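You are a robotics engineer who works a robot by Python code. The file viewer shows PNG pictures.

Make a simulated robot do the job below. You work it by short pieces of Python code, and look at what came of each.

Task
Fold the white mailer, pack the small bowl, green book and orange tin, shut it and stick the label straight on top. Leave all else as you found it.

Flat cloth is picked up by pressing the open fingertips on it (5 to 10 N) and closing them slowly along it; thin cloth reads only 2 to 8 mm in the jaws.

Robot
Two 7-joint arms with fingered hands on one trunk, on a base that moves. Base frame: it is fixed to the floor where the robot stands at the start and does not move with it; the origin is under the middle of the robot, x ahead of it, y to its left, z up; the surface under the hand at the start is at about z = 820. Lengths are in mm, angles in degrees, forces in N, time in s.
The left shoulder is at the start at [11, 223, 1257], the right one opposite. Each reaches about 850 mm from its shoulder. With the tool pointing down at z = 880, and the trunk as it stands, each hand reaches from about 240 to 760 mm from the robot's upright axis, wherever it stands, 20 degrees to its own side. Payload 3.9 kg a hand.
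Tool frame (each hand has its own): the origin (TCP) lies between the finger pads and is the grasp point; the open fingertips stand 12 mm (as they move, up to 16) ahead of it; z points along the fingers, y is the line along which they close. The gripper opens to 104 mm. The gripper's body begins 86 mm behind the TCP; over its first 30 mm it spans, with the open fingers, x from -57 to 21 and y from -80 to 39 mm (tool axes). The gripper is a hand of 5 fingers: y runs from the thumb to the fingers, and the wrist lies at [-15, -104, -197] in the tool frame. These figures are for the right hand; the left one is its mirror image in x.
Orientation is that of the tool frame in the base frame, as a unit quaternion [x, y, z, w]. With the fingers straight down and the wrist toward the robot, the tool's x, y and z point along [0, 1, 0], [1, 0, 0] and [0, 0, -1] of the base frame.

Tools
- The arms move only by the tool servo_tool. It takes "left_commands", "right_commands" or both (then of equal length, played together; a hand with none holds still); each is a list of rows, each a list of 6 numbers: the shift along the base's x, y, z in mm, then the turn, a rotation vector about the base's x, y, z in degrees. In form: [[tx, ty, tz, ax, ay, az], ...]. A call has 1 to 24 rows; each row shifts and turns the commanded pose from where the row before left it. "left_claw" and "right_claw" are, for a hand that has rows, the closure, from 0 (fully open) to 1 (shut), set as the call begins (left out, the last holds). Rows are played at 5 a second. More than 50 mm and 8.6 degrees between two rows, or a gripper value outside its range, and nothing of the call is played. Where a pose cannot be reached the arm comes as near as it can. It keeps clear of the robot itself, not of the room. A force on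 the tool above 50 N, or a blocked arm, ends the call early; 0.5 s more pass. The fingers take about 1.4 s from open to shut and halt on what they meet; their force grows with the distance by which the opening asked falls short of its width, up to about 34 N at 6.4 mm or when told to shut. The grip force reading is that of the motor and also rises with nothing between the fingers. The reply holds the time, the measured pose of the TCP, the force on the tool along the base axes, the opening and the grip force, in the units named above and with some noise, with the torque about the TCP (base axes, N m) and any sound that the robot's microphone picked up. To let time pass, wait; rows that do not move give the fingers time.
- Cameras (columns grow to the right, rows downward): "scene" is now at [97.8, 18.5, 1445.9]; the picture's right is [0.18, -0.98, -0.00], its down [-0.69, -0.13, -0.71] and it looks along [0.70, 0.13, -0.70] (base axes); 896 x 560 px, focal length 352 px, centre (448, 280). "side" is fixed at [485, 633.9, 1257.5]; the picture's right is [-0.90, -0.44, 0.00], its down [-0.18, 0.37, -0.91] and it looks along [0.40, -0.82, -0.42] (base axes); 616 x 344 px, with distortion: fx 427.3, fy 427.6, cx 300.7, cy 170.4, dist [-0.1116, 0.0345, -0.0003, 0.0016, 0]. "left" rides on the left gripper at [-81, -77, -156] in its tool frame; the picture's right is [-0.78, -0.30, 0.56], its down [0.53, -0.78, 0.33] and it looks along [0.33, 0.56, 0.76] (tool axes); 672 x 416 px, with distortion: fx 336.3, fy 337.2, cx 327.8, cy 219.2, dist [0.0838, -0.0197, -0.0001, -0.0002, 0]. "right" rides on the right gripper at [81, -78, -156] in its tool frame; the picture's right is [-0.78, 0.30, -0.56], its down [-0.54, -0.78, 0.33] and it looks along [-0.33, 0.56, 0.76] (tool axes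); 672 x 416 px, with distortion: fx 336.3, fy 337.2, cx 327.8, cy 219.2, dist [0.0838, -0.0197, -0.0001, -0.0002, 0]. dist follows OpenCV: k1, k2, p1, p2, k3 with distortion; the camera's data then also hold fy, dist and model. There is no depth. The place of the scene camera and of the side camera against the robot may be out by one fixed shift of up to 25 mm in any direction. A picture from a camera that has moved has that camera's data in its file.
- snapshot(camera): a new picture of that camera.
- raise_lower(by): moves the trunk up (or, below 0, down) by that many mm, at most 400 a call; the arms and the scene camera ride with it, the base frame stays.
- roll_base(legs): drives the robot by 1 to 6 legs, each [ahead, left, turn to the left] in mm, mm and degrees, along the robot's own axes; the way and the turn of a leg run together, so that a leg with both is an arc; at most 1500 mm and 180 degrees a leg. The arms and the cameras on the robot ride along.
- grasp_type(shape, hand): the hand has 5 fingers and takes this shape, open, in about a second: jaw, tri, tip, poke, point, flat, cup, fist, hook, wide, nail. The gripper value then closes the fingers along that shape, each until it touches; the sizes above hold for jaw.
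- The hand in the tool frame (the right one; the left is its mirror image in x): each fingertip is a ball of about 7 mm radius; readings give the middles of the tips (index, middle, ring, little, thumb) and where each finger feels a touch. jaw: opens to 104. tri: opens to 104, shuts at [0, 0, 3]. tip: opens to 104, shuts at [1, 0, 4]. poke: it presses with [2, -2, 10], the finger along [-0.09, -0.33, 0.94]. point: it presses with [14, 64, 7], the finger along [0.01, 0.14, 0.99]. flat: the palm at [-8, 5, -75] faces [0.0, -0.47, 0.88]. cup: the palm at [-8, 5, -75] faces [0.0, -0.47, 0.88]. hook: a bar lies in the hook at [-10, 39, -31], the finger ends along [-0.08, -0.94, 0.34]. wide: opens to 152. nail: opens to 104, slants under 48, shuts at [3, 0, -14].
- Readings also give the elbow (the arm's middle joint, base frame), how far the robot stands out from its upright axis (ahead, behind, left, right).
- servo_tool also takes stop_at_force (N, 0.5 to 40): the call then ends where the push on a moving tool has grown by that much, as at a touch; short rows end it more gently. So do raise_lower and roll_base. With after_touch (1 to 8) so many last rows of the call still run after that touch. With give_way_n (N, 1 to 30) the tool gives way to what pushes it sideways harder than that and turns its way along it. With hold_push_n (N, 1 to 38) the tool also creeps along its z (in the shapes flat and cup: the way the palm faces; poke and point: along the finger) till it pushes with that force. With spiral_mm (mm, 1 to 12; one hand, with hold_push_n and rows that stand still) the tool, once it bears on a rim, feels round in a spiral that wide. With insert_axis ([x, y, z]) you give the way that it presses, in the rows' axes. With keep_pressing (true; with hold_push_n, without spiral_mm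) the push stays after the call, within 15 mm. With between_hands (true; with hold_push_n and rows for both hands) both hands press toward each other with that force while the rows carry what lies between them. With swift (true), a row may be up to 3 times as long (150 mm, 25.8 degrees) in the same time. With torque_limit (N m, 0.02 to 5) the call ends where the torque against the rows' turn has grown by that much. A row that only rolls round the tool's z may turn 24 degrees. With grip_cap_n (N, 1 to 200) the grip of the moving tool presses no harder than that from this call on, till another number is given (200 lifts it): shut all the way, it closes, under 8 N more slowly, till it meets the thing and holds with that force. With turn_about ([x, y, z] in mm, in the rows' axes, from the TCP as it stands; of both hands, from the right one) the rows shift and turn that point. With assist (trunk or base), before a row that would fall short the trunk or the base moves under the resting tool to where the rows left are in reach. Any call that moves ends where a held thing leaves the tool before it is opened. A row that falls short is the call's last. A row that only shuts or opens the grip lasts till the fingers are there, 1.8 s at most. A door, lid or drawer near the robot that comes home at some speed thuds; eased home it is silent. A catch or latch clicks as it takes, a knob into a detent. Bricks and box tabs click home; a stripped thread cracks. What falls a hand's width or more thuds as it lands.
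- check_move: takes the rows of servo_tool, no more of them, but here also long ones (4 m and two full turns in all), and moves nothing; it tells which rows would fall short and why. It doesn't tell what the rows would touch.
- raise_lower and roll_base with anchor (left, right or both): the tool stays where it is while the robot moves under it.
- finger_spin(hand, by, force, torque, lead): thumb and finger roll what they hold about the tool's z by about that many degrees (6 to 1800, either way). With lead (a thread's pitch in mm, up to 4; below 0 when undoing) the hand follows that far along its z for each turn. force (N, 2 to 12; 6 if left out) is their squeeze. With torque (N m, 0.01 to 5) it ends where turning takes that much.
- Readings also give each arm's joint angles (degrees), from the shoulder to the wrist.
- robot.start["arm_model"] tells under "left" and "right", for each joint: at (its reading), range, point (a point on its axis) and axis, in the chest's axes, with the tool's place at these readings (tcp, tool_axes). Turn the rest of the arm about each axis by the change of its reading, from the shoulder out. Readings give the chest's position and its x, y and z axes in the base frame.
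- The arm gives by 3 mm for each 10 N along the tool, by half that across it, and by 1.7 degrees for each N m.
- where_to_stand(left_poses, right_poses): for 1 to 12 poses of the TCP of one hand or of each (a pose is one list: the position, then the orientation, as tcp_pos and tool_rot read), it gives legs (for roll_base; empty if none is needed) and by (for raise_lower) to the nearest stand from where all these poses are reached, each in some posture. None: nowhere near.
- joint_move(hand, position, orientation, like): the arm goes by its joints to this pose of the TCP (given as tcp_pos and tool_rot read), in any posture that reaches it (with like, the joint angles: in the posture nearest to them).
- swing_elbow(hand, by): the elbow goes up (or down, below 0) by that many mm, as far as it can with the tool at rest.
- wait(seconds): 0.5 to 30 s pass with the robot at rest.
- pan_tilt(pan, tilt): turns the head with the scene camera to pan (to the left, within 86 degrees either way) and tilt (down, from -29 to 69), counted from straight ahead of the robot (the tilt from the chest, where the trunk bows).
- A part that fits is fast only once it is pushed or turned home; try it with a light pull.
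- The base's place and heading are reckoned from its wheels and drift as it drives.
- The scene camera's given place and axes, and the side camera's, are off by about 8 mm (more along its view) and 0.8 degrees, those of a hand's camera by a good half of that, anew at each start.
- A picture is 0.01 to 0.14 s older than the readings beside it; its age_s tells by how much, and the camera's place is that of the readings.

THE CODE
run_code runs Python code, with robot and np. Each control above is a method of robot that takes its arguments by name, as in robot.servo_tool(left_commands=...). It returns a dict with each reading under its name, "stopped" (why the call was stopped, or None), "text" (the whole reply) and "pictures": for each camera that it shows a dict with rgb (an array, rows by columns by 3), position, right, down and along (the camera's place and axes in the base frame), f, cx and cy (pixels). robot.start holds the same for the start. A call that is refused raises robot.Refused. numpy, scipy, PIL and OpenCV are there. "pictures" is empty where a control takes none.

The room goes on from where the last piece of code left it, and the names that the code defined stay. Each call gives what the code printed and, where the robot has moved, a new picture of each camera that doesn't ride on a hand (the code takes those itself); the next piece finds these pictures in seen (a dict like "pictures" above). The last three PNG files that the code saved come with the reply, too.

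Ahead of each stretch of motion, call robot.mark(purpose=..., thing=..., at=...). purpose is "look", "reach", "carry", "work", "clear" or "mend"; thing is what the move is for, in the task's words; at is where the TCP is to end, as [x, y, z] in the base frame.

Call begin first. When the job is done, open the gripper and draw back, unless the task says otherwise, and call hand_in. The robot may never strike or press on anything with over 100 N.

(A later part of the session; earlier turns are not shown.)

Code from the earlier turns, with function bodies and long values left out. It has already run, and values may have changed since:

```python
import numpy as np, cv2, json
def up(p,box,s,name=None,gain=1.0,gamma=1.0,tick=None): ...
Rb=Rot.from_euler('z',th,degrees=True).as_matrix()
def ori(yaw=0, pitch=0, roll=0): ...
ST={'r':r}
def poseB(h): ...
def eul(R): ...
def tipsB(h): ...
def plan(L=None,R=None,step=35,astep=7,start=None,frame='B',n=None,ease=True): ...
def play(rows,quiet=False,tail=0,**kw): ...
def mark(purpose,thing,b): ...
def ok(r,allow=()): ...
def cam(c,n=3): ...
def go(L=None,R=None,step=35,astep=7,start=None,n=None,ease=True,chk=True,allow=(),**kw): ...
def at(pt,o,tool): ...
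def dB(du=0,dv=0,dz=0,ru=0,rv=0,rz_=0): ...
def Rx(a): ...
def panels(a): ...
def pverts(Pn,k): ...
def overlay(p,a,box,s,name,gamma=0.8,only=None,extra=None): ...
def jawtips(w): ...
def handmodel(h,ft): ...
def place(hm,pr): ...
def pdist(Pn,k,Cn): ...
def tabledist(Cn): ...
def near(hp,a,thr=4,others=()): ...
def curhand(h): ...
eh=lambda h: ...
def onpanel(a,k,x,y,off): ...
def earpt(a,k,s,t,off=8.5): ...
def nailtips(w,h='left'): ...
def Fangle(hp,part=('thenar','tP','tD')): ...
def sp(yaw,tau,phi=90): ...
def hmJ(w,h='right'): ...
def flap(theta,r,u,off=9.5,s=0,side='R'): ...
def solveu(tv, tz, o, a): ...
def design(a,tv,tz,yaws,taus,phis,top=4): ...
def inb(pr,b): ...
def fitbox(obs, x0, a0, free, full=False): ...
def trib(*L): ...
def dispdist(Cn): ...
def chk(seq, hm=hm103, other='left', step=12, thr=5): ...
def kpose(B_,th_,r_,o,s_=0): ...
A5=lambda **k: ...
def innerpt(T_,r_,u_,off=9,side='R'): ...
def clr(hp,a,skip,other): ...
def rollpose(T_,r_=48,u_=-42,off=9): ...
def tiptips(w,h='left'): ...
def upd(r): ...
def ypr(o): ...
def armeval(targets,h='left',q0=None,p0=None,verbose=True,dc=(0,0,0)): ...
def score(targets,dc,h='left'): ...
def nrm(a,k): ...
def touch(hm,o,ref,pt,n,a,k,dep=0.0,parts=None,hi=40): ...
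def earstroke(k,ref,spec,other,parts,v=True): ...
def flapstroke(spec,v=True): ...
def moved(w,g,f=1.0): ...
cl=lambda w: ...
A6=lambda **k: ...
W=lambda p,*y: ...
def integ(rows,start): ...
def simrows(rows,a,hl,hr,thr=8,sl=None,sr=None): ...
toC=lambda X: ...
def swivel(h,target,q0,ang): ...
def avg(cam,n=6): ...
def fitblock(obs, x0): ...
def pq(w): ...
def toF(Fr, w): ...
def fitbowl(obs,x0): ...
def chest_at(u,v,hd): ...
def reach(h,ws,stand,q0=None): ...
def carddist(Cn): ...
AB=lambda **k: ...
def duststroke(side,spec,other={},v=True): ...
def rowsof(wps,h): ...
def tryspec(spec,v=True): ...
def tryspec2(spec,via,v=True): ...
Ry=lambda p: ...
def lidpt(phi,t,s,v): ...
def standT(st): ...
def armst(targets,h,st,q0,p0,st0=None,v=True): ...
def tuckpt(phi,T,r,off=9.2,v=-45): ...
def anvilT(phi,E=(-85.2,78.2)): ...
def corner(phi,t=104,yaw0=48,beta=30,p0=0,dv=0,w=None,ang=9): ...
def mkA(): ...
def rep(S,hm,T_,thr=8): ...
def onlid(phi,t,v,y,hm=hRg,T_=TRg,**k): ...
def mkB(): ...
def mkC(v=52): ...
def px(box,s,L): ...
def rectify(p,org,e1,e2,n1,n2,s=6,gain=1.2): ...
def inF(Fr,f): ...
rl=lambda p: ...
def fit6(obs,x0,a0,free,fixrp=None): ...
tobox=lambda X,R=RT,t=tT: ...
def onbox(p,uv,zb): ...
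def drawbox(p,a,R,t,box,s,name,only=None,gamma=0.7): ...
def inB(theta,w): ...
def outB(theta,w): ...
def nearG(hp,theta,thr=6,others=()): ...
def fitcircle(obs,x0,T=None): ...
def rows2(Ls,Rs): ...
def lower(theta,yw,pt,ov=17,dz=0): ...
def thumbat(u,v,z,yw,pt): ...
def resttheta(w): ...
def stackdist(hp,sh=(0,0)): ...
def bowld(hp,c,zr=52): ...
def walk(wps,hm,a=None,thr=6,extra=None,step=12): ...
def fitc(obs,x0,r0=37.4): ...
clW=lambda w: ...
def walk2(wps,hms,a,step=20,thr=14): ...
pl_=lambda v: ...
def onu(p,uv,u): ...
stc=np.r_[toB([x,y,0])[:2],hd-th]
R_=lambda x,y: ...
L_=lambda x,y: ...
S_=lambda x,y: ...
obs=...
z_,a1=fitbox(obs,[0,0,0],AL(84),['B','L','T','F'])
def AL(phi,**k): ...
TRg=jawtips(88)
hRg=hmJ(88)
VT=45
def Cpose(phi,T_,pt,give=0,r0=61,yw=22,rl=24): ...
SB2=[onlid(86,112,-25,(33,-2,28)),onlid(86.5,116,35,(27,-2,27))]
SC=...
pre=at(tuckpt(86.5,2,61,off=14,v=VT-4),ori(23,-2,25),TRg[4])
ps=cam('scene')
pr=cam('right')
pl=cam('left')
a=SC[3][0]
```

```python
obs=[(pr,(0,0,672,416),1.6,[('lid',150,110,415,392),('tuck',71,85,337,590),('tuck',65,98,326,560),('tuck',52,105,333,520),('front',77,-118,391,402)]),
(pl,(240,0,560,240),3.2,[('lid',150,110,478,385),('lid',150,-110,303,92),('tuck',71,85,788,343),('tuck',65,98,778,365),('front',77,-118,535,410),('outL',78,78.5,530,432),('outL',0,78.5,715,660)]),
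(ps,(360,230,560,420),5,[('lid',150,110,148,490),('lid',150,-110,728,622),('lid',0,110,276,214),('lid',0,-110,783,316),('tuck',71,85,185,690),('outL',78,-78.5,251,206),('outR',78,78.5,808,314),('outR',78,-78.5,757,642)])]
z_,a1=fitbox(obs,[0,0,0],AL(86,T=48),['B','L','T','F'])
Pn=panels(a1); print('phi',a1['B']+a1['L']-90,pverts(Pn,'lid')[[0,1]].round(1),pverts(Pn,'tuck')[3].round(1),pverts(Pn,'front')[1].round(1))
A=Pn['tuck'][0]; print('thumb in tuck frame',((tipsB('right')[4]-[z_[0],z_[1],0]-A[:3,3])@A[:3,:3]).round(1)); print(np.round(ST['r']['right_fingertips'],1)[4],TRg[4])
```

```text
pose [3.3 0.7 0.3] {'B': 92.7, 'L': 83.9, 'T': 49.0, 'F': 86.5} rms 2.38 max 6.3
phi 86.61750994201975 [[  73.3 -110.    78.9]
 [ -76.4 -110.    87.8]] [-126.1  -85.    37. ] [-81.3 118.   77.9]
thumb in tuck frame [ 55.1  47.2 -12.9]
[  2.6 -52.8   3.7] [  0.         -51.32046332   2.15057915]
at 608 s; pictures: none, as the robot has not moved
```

```python
def thumbpath(cur,targets,r0):
    # cur: (phi,T); relative thumb motion that rolls without slip
    P0,o0=poseB('right'); Tt=np.array(ST['r']['right_fingertips'])[4]; t0=P0+o0@Tt; y0=eul(o0); m0=tuckpt(cur[0],cur[1],r0); out=[]
    for phi,T_,pt in targets:
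        r_=r0-8*np.radians(phi+T_-cur[0]-cur[1]-(pt-y0[1])); out.append(at(t0+tuckpt(phi,T_,r_)-m0,ori(y0[0],pt,y0[2]),Tt))
        print((phi,T_),(t0+tuckpt(phi,T_,r_)-m0).round(1),'r %.1f'%r_)
    return out
wps=thumbpath((86.6,49),[(83,57,38),(78,68,40),(71,81,40)],55)
mark('work','white mailer tuck',wps[-1][0])
go(R=wps,step=6,astep=3)
print(tipsB('right').round(1))
ps=cam('scene'); pr=cam('right'); pl=cam('left')
a=AL(71,T=81)
overlay(ps,a,(360,230,560,420),5,'s1.png',only=('lid','front','stripL','stripR','tuck'))
overlay(pr,a,(100,100,500,416),2.6,'r1.png',only=('lid','tuck','front'))
overlay(pl,a,(240,0,560,240),3.2,'l1.png',only=('lid','tuck','front'))
```

```text
(83, 57) [-117.2   47.9   63.8] r 54.6
(78, 68) [-110.7   47.9   72.9] r 54.0
(71, 81) [-101.1   47.9   87.6] r 53.2
t 610.6 stopped None
l B [ -4.8 180.4  72.6] ypr [-90.5  17.    1.4] F [-0.2 -0.9 16.4] M [-1.   -0.17  0.02] w 98.1 g 0.0 jaw
r B [-59.8  59.4 122.5] ypr [22.7 40.4 23.6] F [-0.7 -0.6  1.6] M [-0.05  0.08 -0.02] w 87.0 g 0.1 wide
  | left_touch: [-, [9.5, 62.0, 10.8], -, -, -]
  | right_touch: [-, -, -, -, [-6.8, -54.8, 10.1]]
  | right joints allow a turn about the tool's z of: [50.0, -320.0]
  | stops so far: 2
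[[-26.4  80.9 154.1]
 [-16.7  68.3 149.2]
 [ -7.5  54.2 146.9]
 [ -6.1  32.  152.8]
 [-93.1  47.   87.8]]
at 611 s; pictures: scene, side, s1.png, r1.png, l1.png
```

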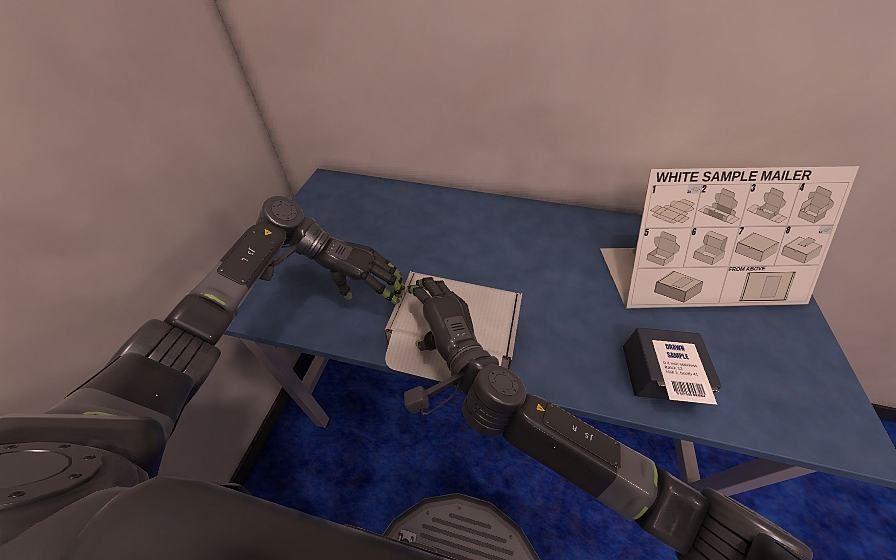

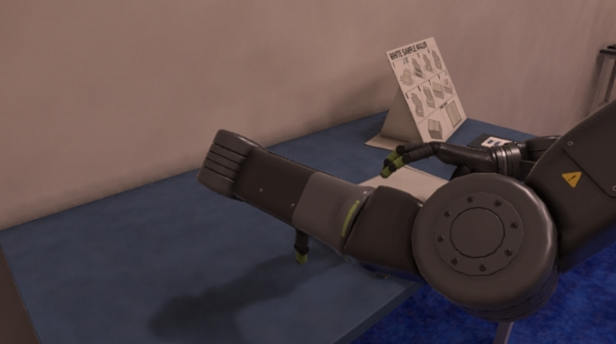

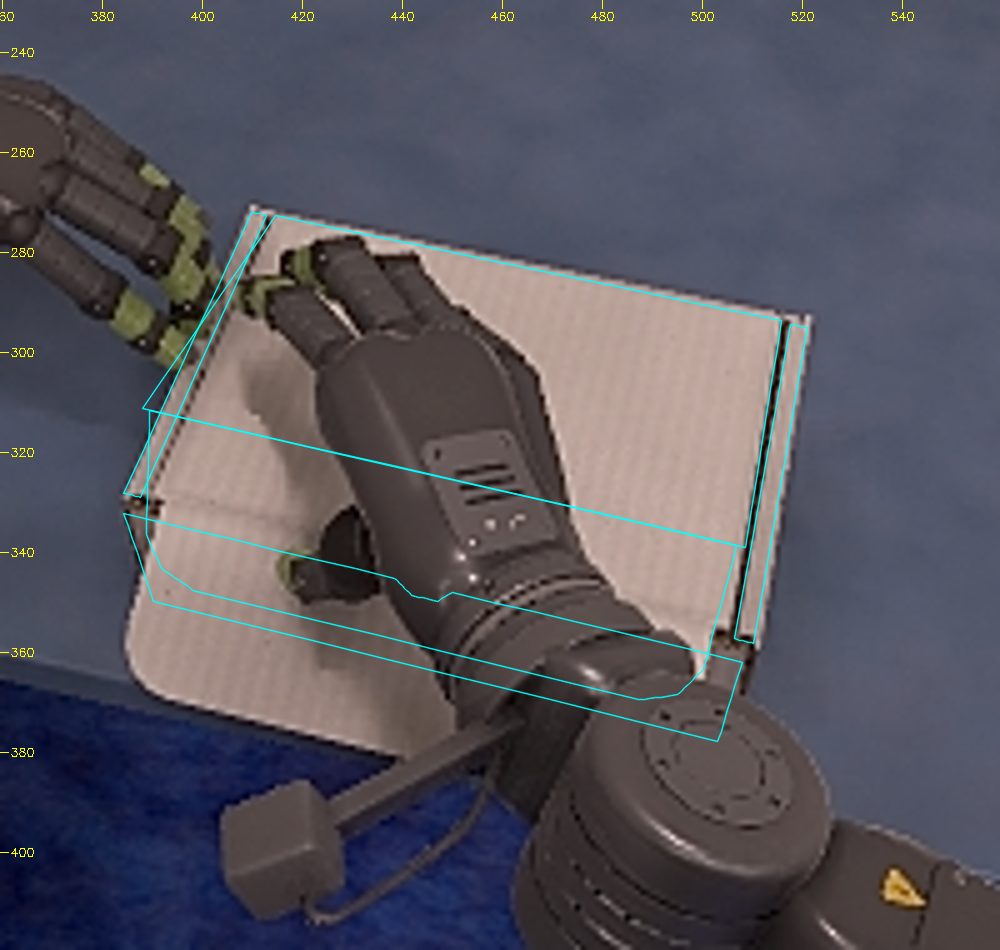

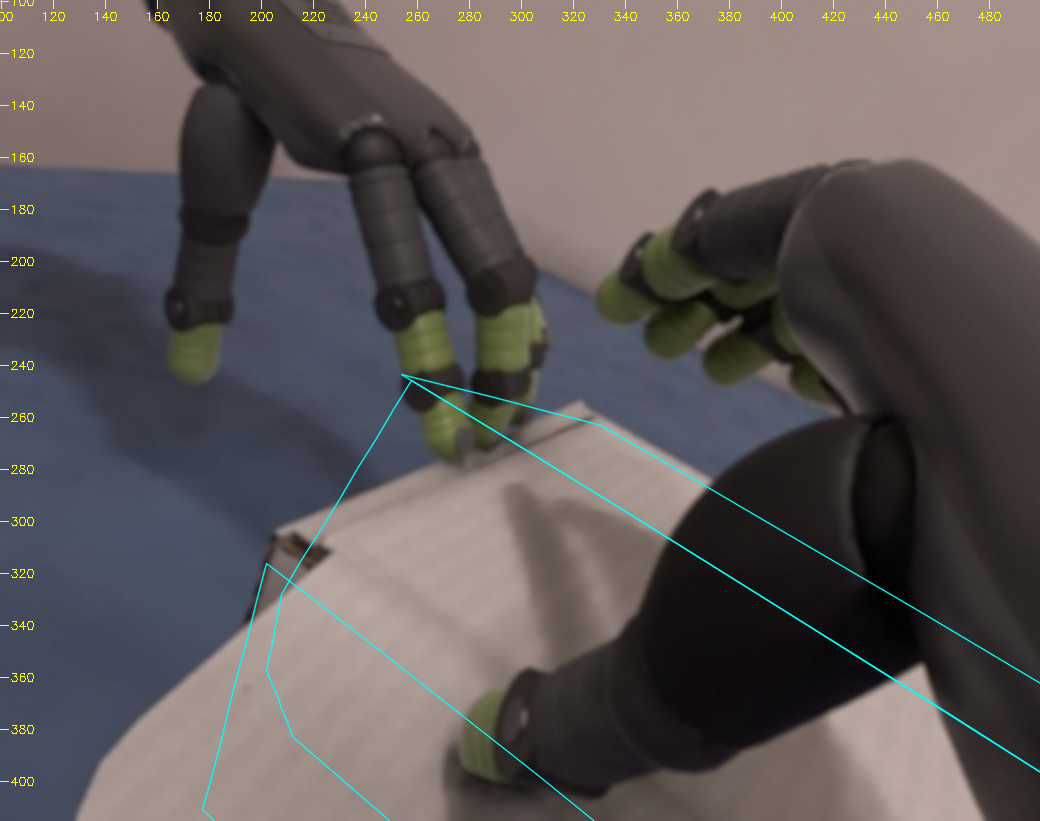

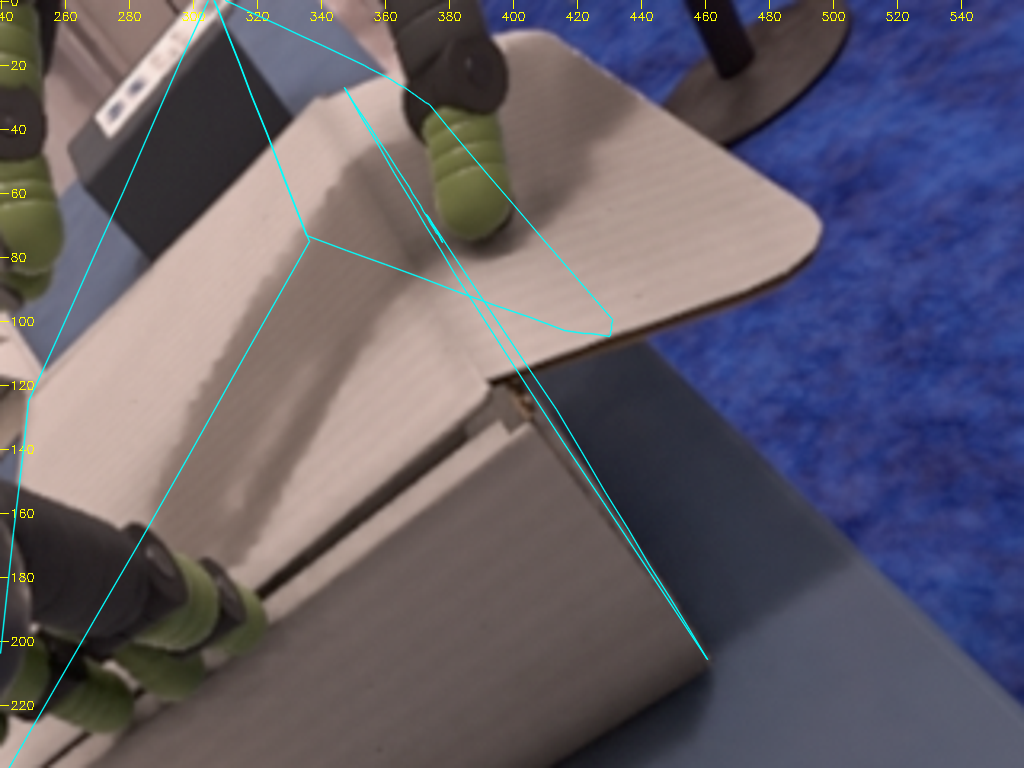

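```python
P0,o0=poseB('right'); Tt=TRg[4].copy(); hpL=curhand('left')
th_=lambda u,z,pt,v=58:at([u,v,z],ori(22,pt,24),Tt)
wps=[th_(-112,78,38,v=52),th_(-131,68,36),th_(-120,55,37),th_(-109,51,39),th_(-98,50,41)]
for w,a in zip(wps,[AL(88,T=27),AL(88,T=28),AL(86,T=50),AL(84,T=62),AL(82,T=75)]): print(w[0].round(),near(place(hRg,w),a,thr=10,others=[hpL]))
rows=plan(R=wps,step=8,astep=3); n=len(rows['right_commands']); rows['left_commands']=[dB(dz=-1.5,dv=0.2)]*3+[[0.]*6]*(n-3)
assert 'every row' in robot.check_move(**rows)['text']
mark('mend','white mailer tuck',wps[-1][0])
ok(play(rows))
print(tipsB('right').round(1))
ps=cam('scene'); pr=cam('right'); pl=cam('left')
a=AL(83,T=72)
overlay(ps,a,(360,230,560,420),5,'s1.png',only=('lid','front','stripL','stripR','tuck'))
overlay(pr,a,(100,100,500,416),2.6,'r1.png',only=('lid','tuck','front'))
overlay(pl,a,(240,0,560,240),3.2,'l1.png',only=('lid','tuck','front'))
```

```text
[-75.  66. 111.] tuck:{tD: 1}
[-93.  72. 100.] tuck:{tD: 1}
[-83.  72.  87.] tuck:{tD: 0}
[-73.  72.  85.] tuck:{tD: -4}
[-63.  71.  85.] front:{tD: 9} tuck:{tP: 10, tD: -6}
t 613.4 stopped None
l B [ -4.6 180.7  70.1] ypr [-90.7  17.7   1.8] F [-0.3  1.  21.3] M [-1.33 -0.19 -0.02] w 98.1 g 0.0 jaw
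r B [-66.   71.8  84.8] ypr [21.9 40.5 24.3] F [-5.7  0.5  0.4] M [-0.    0.27 -0.1 ] w 88.4 g 0.1 wide
  | left_touch: [-, [8.0, 63.3, 10.9], -, -, -]
  | right_touch: [-, -, -, -, [-2.3, -57.8, 6.9]]
  | left joints allow a turn about the tool's z of: [280.0, -70.0]
  | right joints allow a turn about the tool's z of: [40.0, -310.0]
  | stops so far: 2
[[ -32.4   92.9  116.6]
 [ -22.9   80.3  111.5]
 [ -13.7   66.2  109. ]
 [ -12.4   43.9  114.8]
 [-105.4   57.7   46.9]]
at 615 s; pictures: scene, side, s1.png, r1.png, l1.png
```

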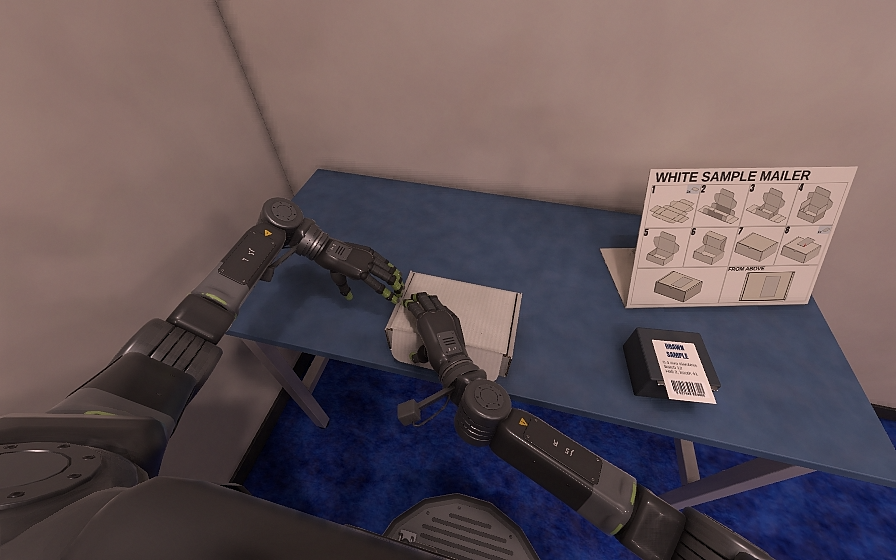

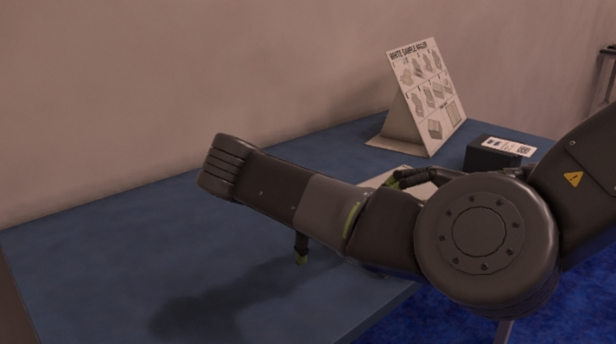

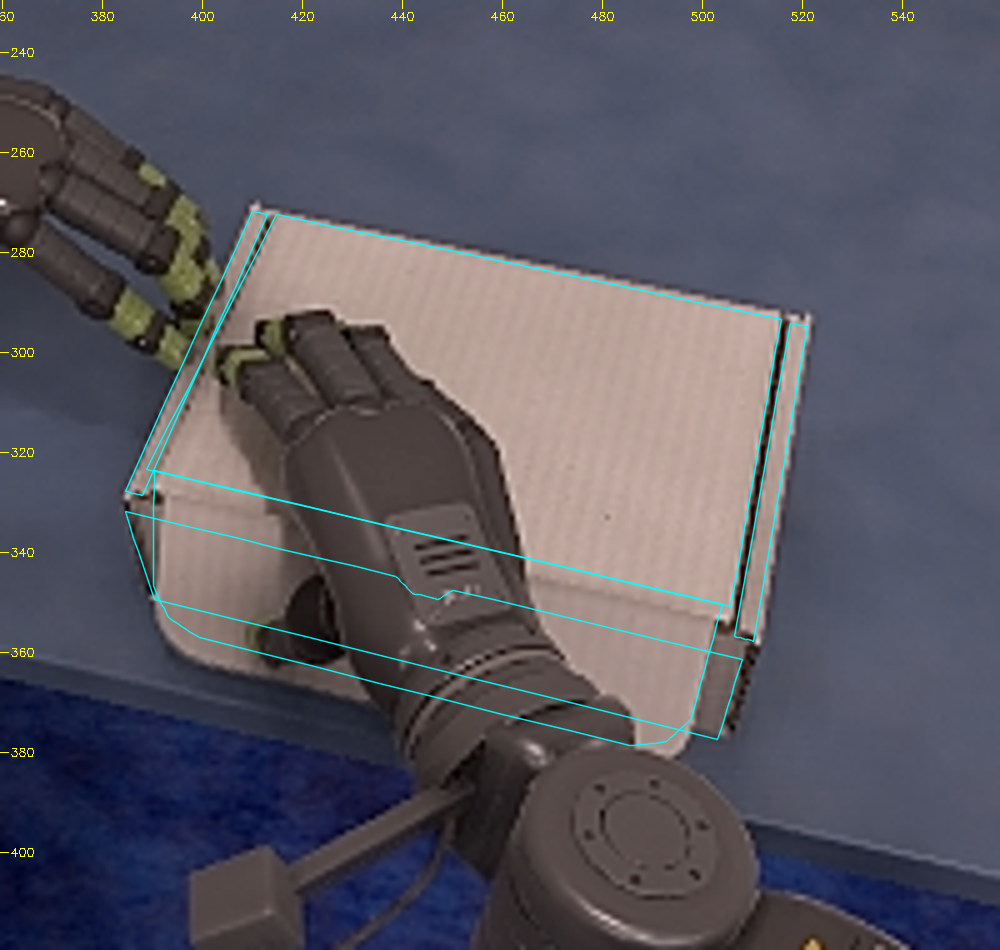

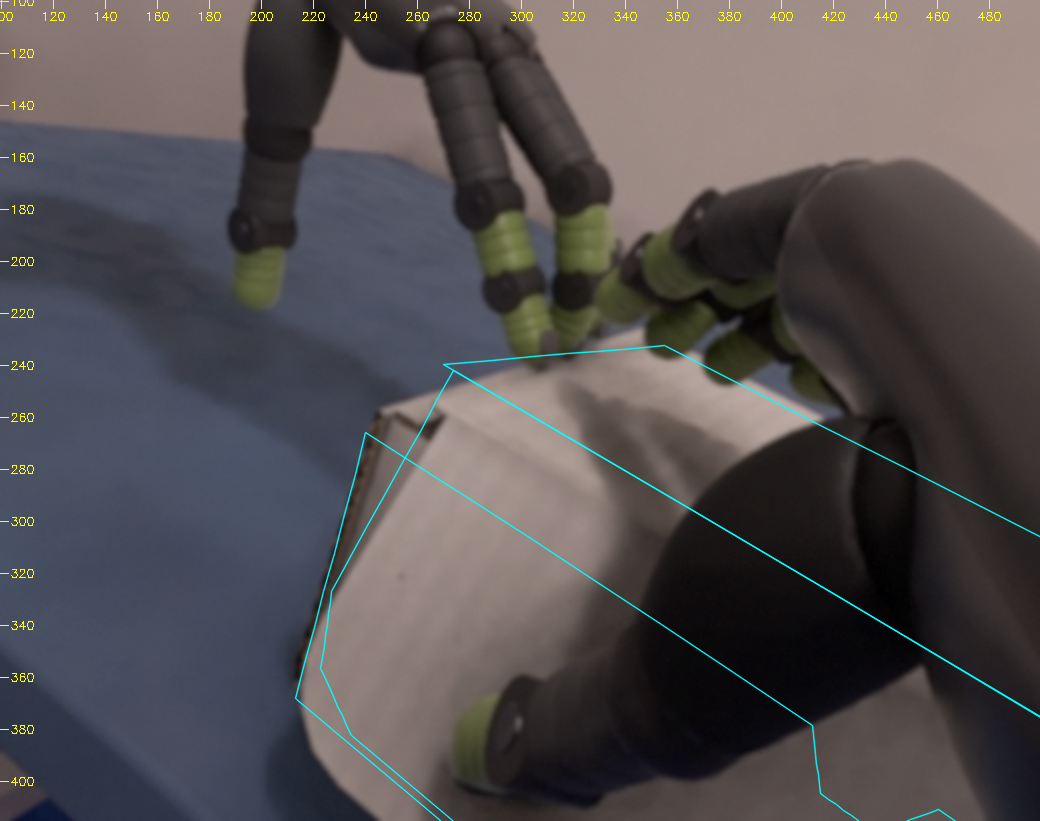

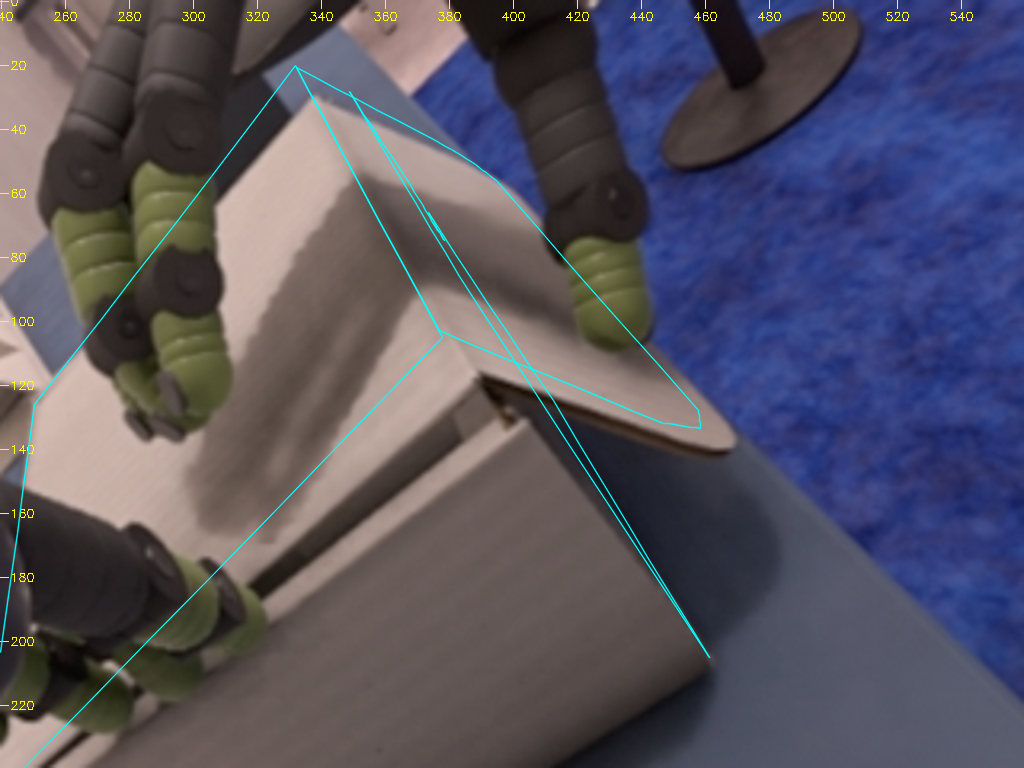

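```python
obs=[(pr,(100,100,500,416),2.6,[('lid',150,110,436,410),('tuck',71,85,335,785),('tuck',65,98,313,752),('tuck',52,105,300,695),('outL',78,78.5,379,409)]),
(pl,(240,0,560,240),3.2,[('lid',150,110,478,380),('lid',150,-110,313,97),('tuck',71,85,738,437),('tuck',65,98,727,453),('front',77,-118,512,412),('outL',78,78.5,524,420),('outL',0,78.5,711,657)]),
(ps,(360,230,560,420),5,[('lid',150,110,150,492),('lid',150,-110,729,621),('lid',0,110,277,212),('lid',0,-110,783,315),('tuck',71,85,203,666),('outL',78,-78.5,252,205),('outR',78,78.5,810,314),('outR',78,-78.5,758,642)])]
z_,a1=fitbox(obs,[0,0,0],AL(87,T=68),['B','L','T','F'])
Pn=panels(a1); print('phi',a1['B']+a1['L']-90,pverts(Pn,'lid')[[0,1]].round(1),pverts(Pn,'tuck')[3].round(1),pverts(Pn,'front')[1].round(1))
A=Pn['tuck'][0]; print('thumb in tuck frame',((tipsB('right')[4]-[z_[0],z_[1],0]-A[:3,3])@A[:3,:3]).round(1)); print(np.round(ST['r']['right_fingertips'],1)[4],TRg[4])
up(pl,(365,100,425,150),16,'l1.png',gamma=0.7,tick=10)
up(ps,(490,340,520,385),20,'s1.png',gamma=0.7,tick=10)
```

```text
pose [ 2.9 -0.9  0.5] {'B': 92.2, 'L': 85.3, 'T': 65.8, 'F': 89.8} rms 3.97 max 19.6
phi 87.54513728725846 [[  73.9 -110.    78.9]
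 [ -75.9 -110.    85.4]] [-107.7  -85.    21.9] [-76.7 118.   78. ]
thumb in tuck frame [ 48.9  58.6 -11.8]
[  0.8 -56.4   2.1] [  0.         -51.32046332   2.15057915]
at 615 s; pictures: l1.png, s1.png
```

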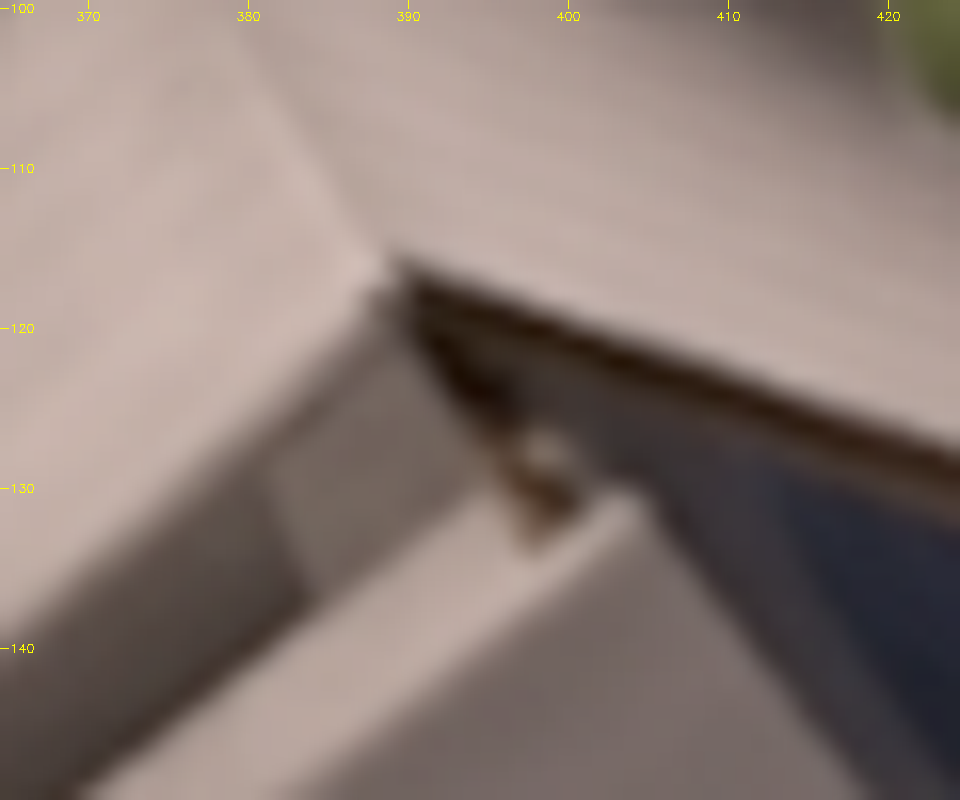

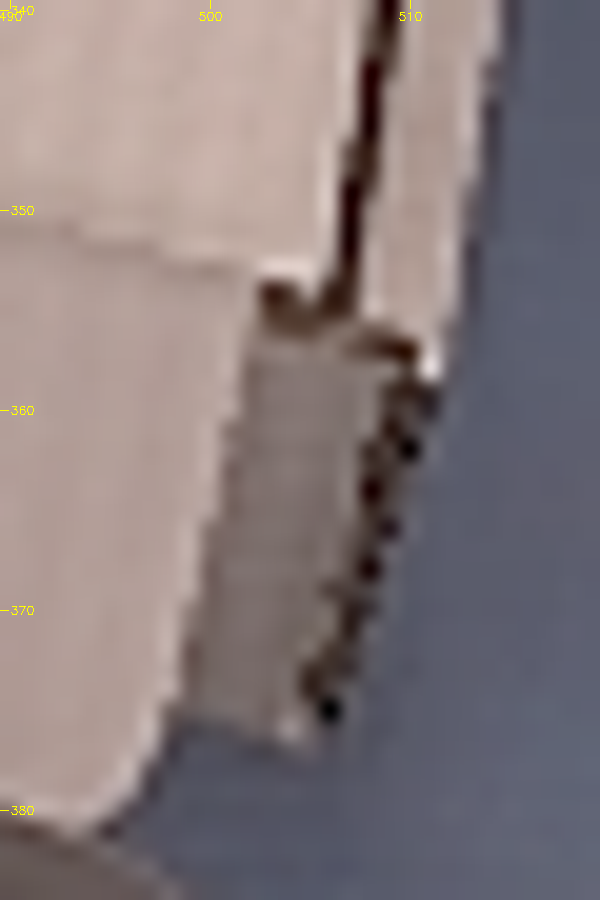

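```python
P0,o0=poseB('right'); Tt=np.array(ST['r']['right_fingertips'])[4]; t0=P0+o0@Tt; print(t0)
th_=lambda du,dz,pt:at(t0+[du,0,dz],ori(22,pt,24.3),Tt)
wps=[th_(8,-2.5,41),th_(16,-3,42),th_(16.5,8,42),th_(17,21,42)]
for w,a in zip(wps,[AL(87.5,T=76,F=91),AL(87,T=86,F=91),AL(83,T=86,F=91),AL(78,T=88,F=90)]): print(w[0].round(),near(place(hRg,w),a,thr=10,others=[hpL]))
mark('work','white mailer tuck',wps[-1][0])
go(R=wps[:2],step=5,astep=3,ease=False)
F1=np.array(ST['r']['right_contact_force'])@Rb; pl1=cam('left',1)
assert np.linalg.norm(F1)<14
ok(play(plan(R=wps[2:],start={'right':wps[1]},step=5,ease=False)))
print(tipsB('right').round(1))
ps=cam('scene'); pr=cam('right'); pl=cam('left')
a=AL(78,T=88,F=90)
overlay(pl1,AL(87,T=86,F=91),(240,0,560,240),3.2,'s1.png',only=('lid','tuck','front'))
overlay(pr,a,(100,100,500,416),2.6,'r1.png',only=('lid','tuck','front'))
overlay(pl,a,(240,0,560,240),3.2,'l1.png',only=('lid','tuck','front'))
```

```text
[-105.39610156   57.67797835   46.93710114]
[-58.  72.  83.] front:{tD: 9} tuck:{tD: -2}
[-51.  72.  83.] front:{tD: 1} tuck:{tP: 10, tD: -3}
[-50.  72.  94.] front:{tD: 0} tuck:{tP: 8, tD: -5}
[-50.  72. 107.] front:{tD: -1} tuck:{tP: 8, tD: -6}
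t 617.0 stopped None
l B [ -3.4 179.   73.2] ypr [-90.3  17.7   1.8] F [ 3.4  0.5 23.4] M [-1.35 -0.16  0.23] w 97.7 g 0.0 jaw
r B [-55.3  69.3  83.7] ypr [21.9 41.1 24.7] F [-12.5  -5.3   8.8] M [-0.3   0.82  0.  ] w 88.0 g 0.0 wide
  | left_touch: [-, [8.6, 59.9, 11.5], -, -, -]
  | right_touch: [-, -, -, -, [-2.2, -56.1, 7.9]]
  | right joints allow a turn about the tool's z of: [40.0, -310.0]
  | stops so far: 2
Traceback (most recent call last):
  File "code301", line 9, in <module>
    assert np.linalg.norm(F1)<14
           ^^^^^^^^^^^^^^^^^^^^^
AssertionError
at 617 s; pictures: scene, side
```

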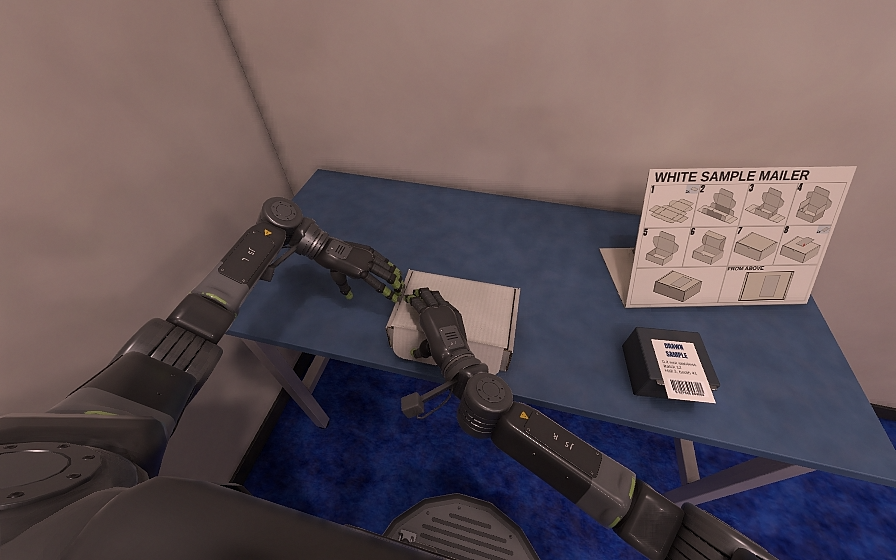

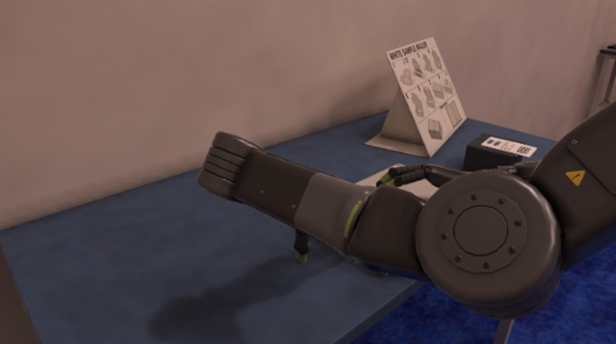

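```python
print(tipsB('right').round(1),np.round(ST['r']['right_fingertips'],1)[4])
ps=cam('scene'); pr=cam('right'); pl=cam('left')
a=AL(87,T=78,F=91)
overlay(ps,a,(360,230,560,420),5,'s1.png',only=('lid','front','stripL','stripR','tuck'))
up(pr,(100,100,500,416),2.6,'r1.png',gamma=0.7)
up(pl,(300,0,500,230),4.4,'l1.png',gamma=0.7)
```

```text
[[-22.   90.2 115.9]
 [-12.3  77.7 110.8]
 [ -3.1  63.6 108.3]
 [ -1.8  41.3 113.8]
 [-93.5  57.5  47.4]] [  2.6 -53.9   2.5]
at 618 s; pictures: s1.png, r1.png, l1.png
```

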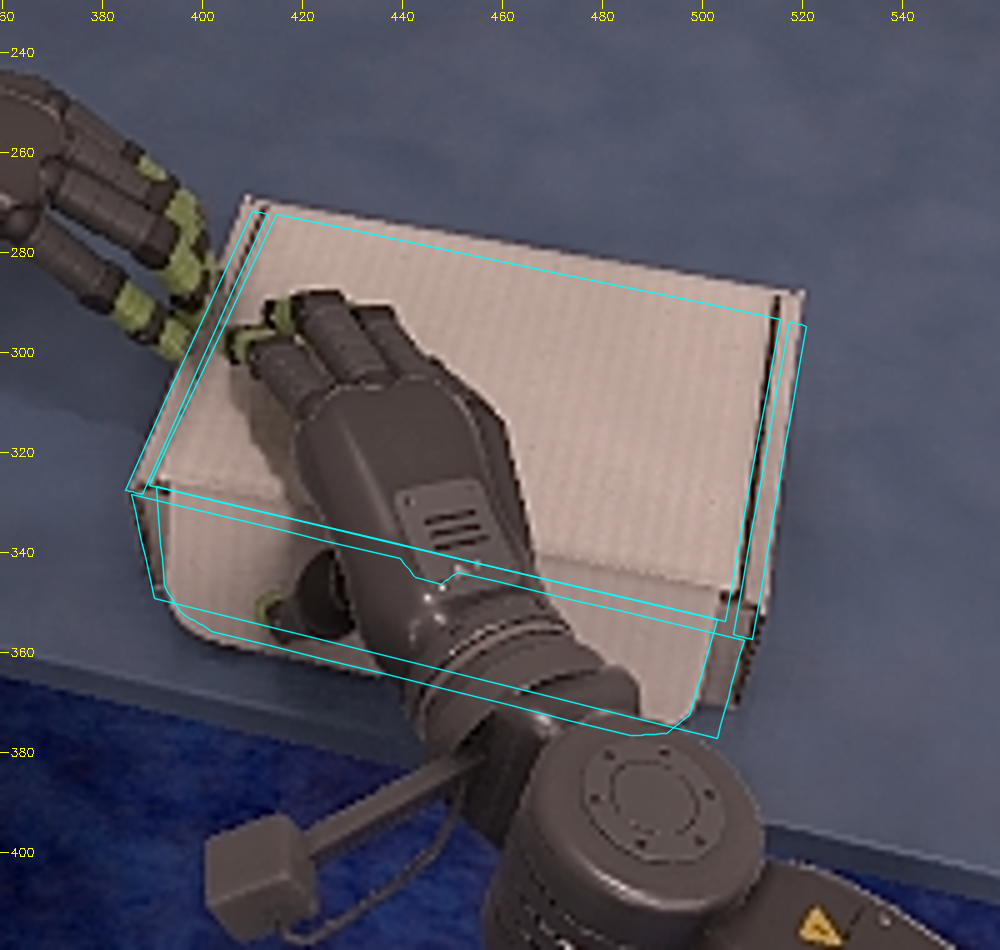

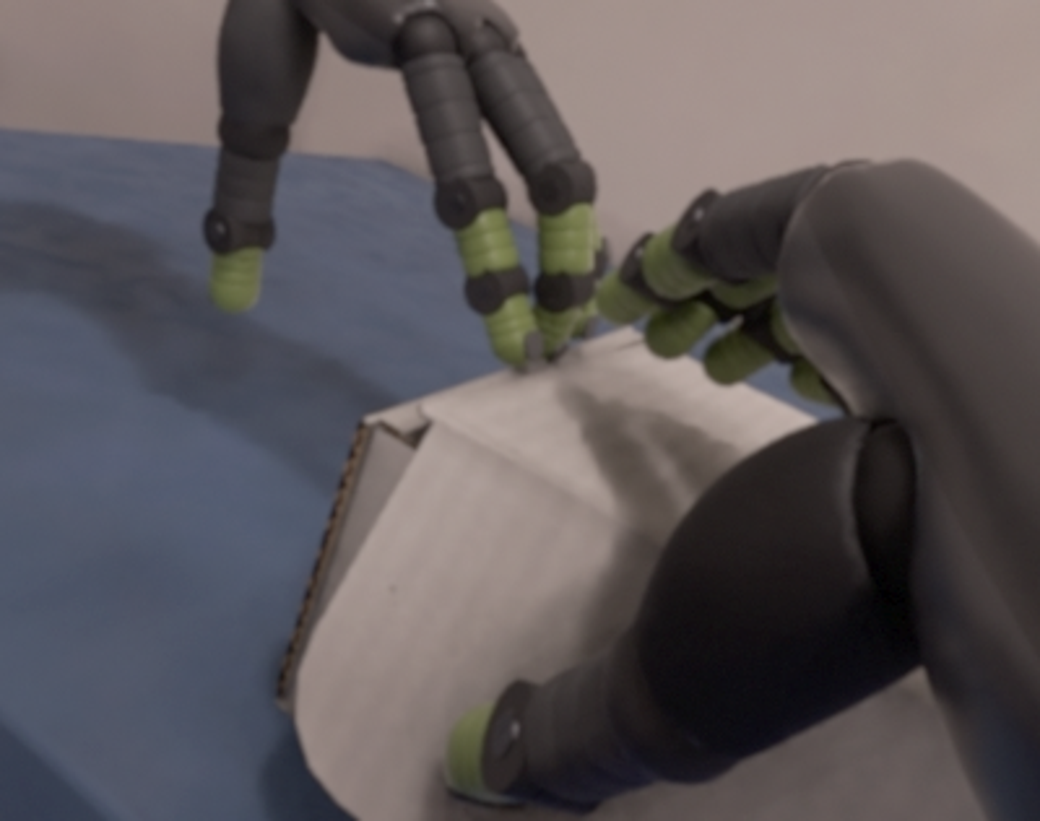

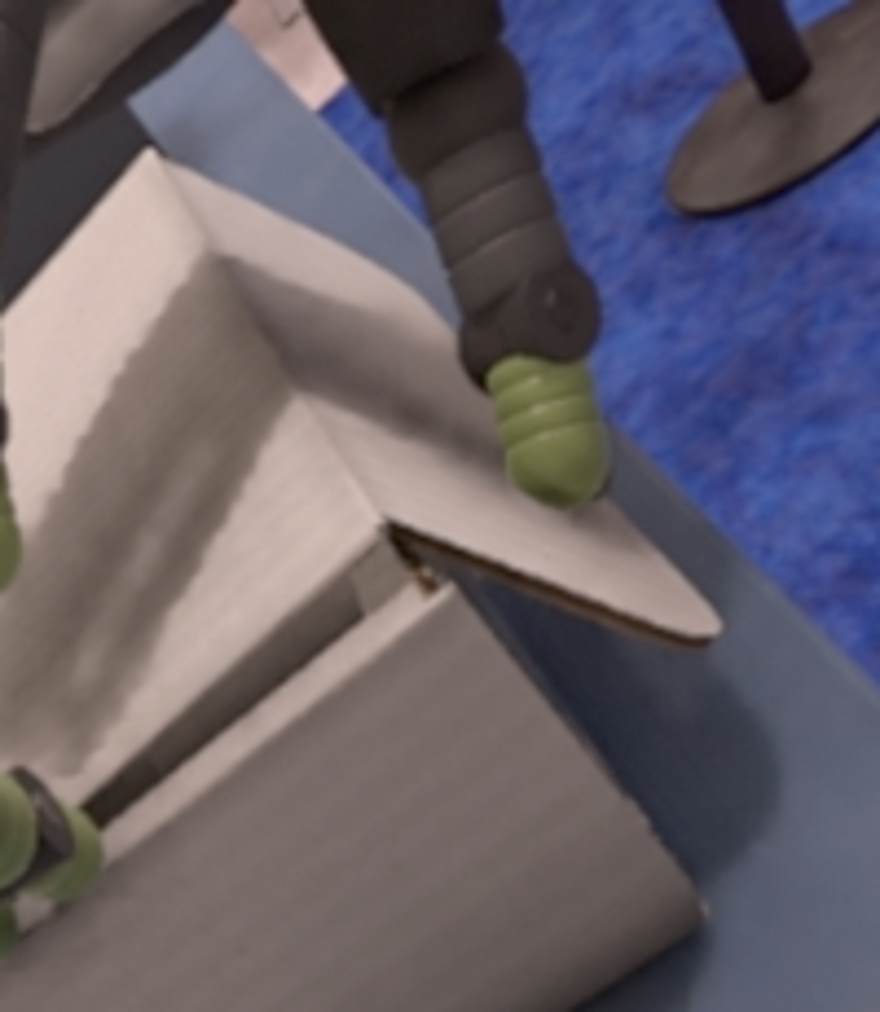

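```python
mark('work','white mailer tuck',poseB('right')[0]+[0,-3,13])
ok(play({'right_commands':[dB(-0.7,-1.5,2.5),dB(-0.7,-1.5,3),dB(-0.3,-0.5,3),dB(0.5,0,2.5),dB(1,0,2)]}))
print(tipsB('right').round(1),np.round(ST['r']['right_fingertips'],1)[4])
ps=cam('scene'); pr=cam('right'); pl=cam('left')
up(pr,(100,100,500,416),2.6,'r1.png',gamma=0.7)
up(pl,(300,0,500,230),4.4,'l1.png',gamma=0.7)
```

```text
t 619.8 stopped None
l B [ -1.6 181.   71.1] ypr [-89.6  17.6   1.6] F [ 5.   3.1 21.8] M [-1.37 -0.14  0.36] w 97.7 g 0.1 jaw
r B [-50.2  67.9  94.1] ypr [21.6 41.9 24.3] F [-5.8 -2.3 -0.5] M [-0.06  0.25 -0.05] w 86.8 g 0.1 wide
  | left_touch: [-, [7.1, 61.8, 10.6], -, -, -]
  | right_touch: [-, -, -, -, [-6.2, -50.0, 9.6]]
  | right joints allow a turn about the tool's z of: [40.0, -310.0]
  | stops so far: 2
[[-17.2  88.5 126.8]
 [ -7.6  75.9 121.8]
 [  1.5  61.7 119.4]
 [  2.6  39.4 125. ]
 [-80.4  56.2  59. ]] [ -1.6 -47.6   4.2]
at 621 s; pictures: scene, side, r1.png, l1.png
```

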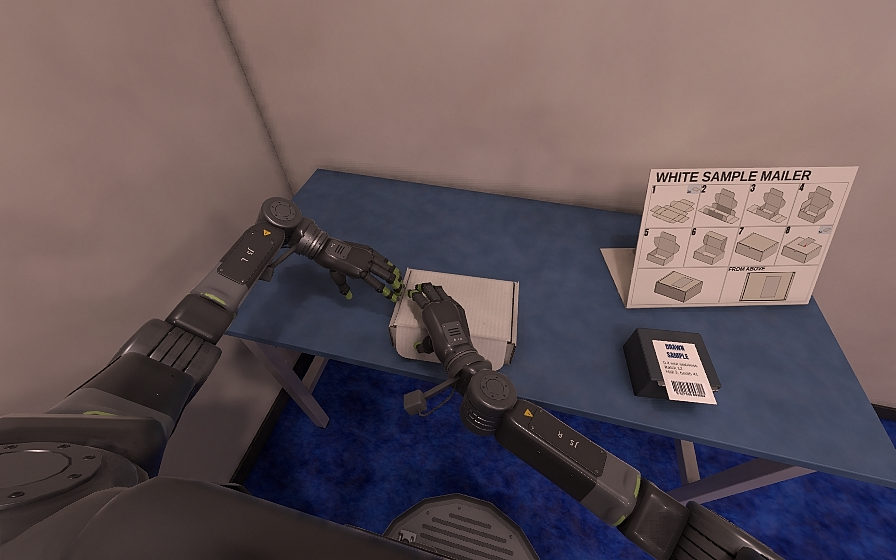

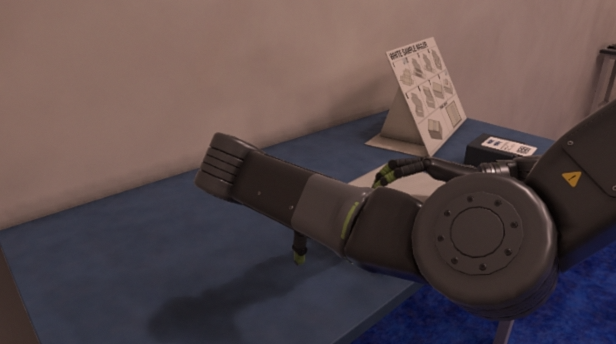

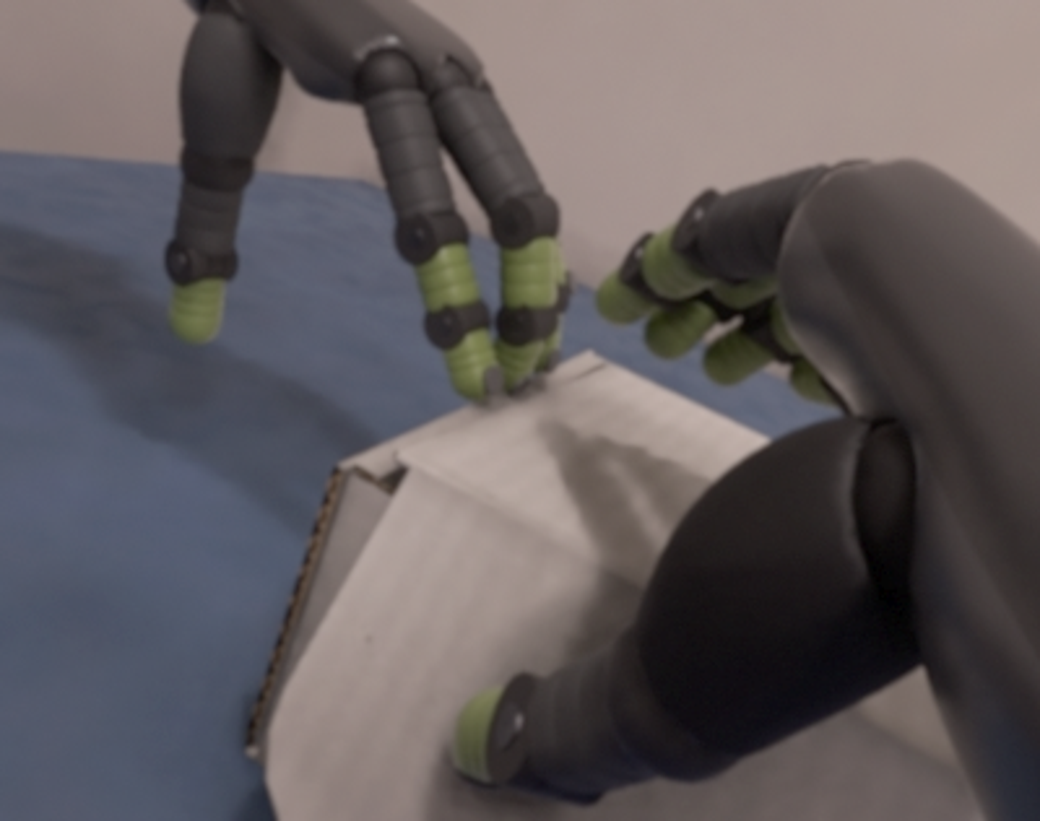

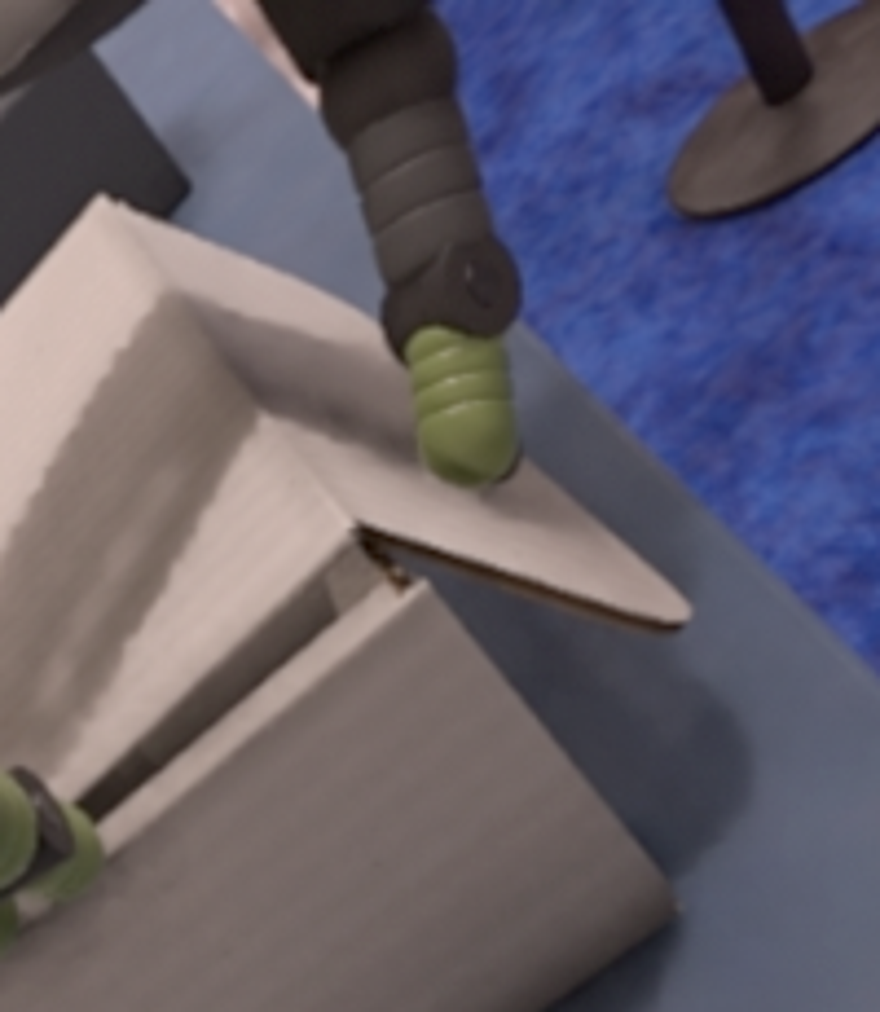

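```python
up(ps,(380,258,530,380),7,'s1.png',gamma=0.9,tick=10)
up(pl,(310,30,480,220),5.5,'l1.png',gamma=0.7,tick=10)
up(pr,(180,220,360,416),5,'r1.png',gamma=0.7,tick=10)
```

```text
at 621 s; pictures: s1.png, l1.png, r1.png
```

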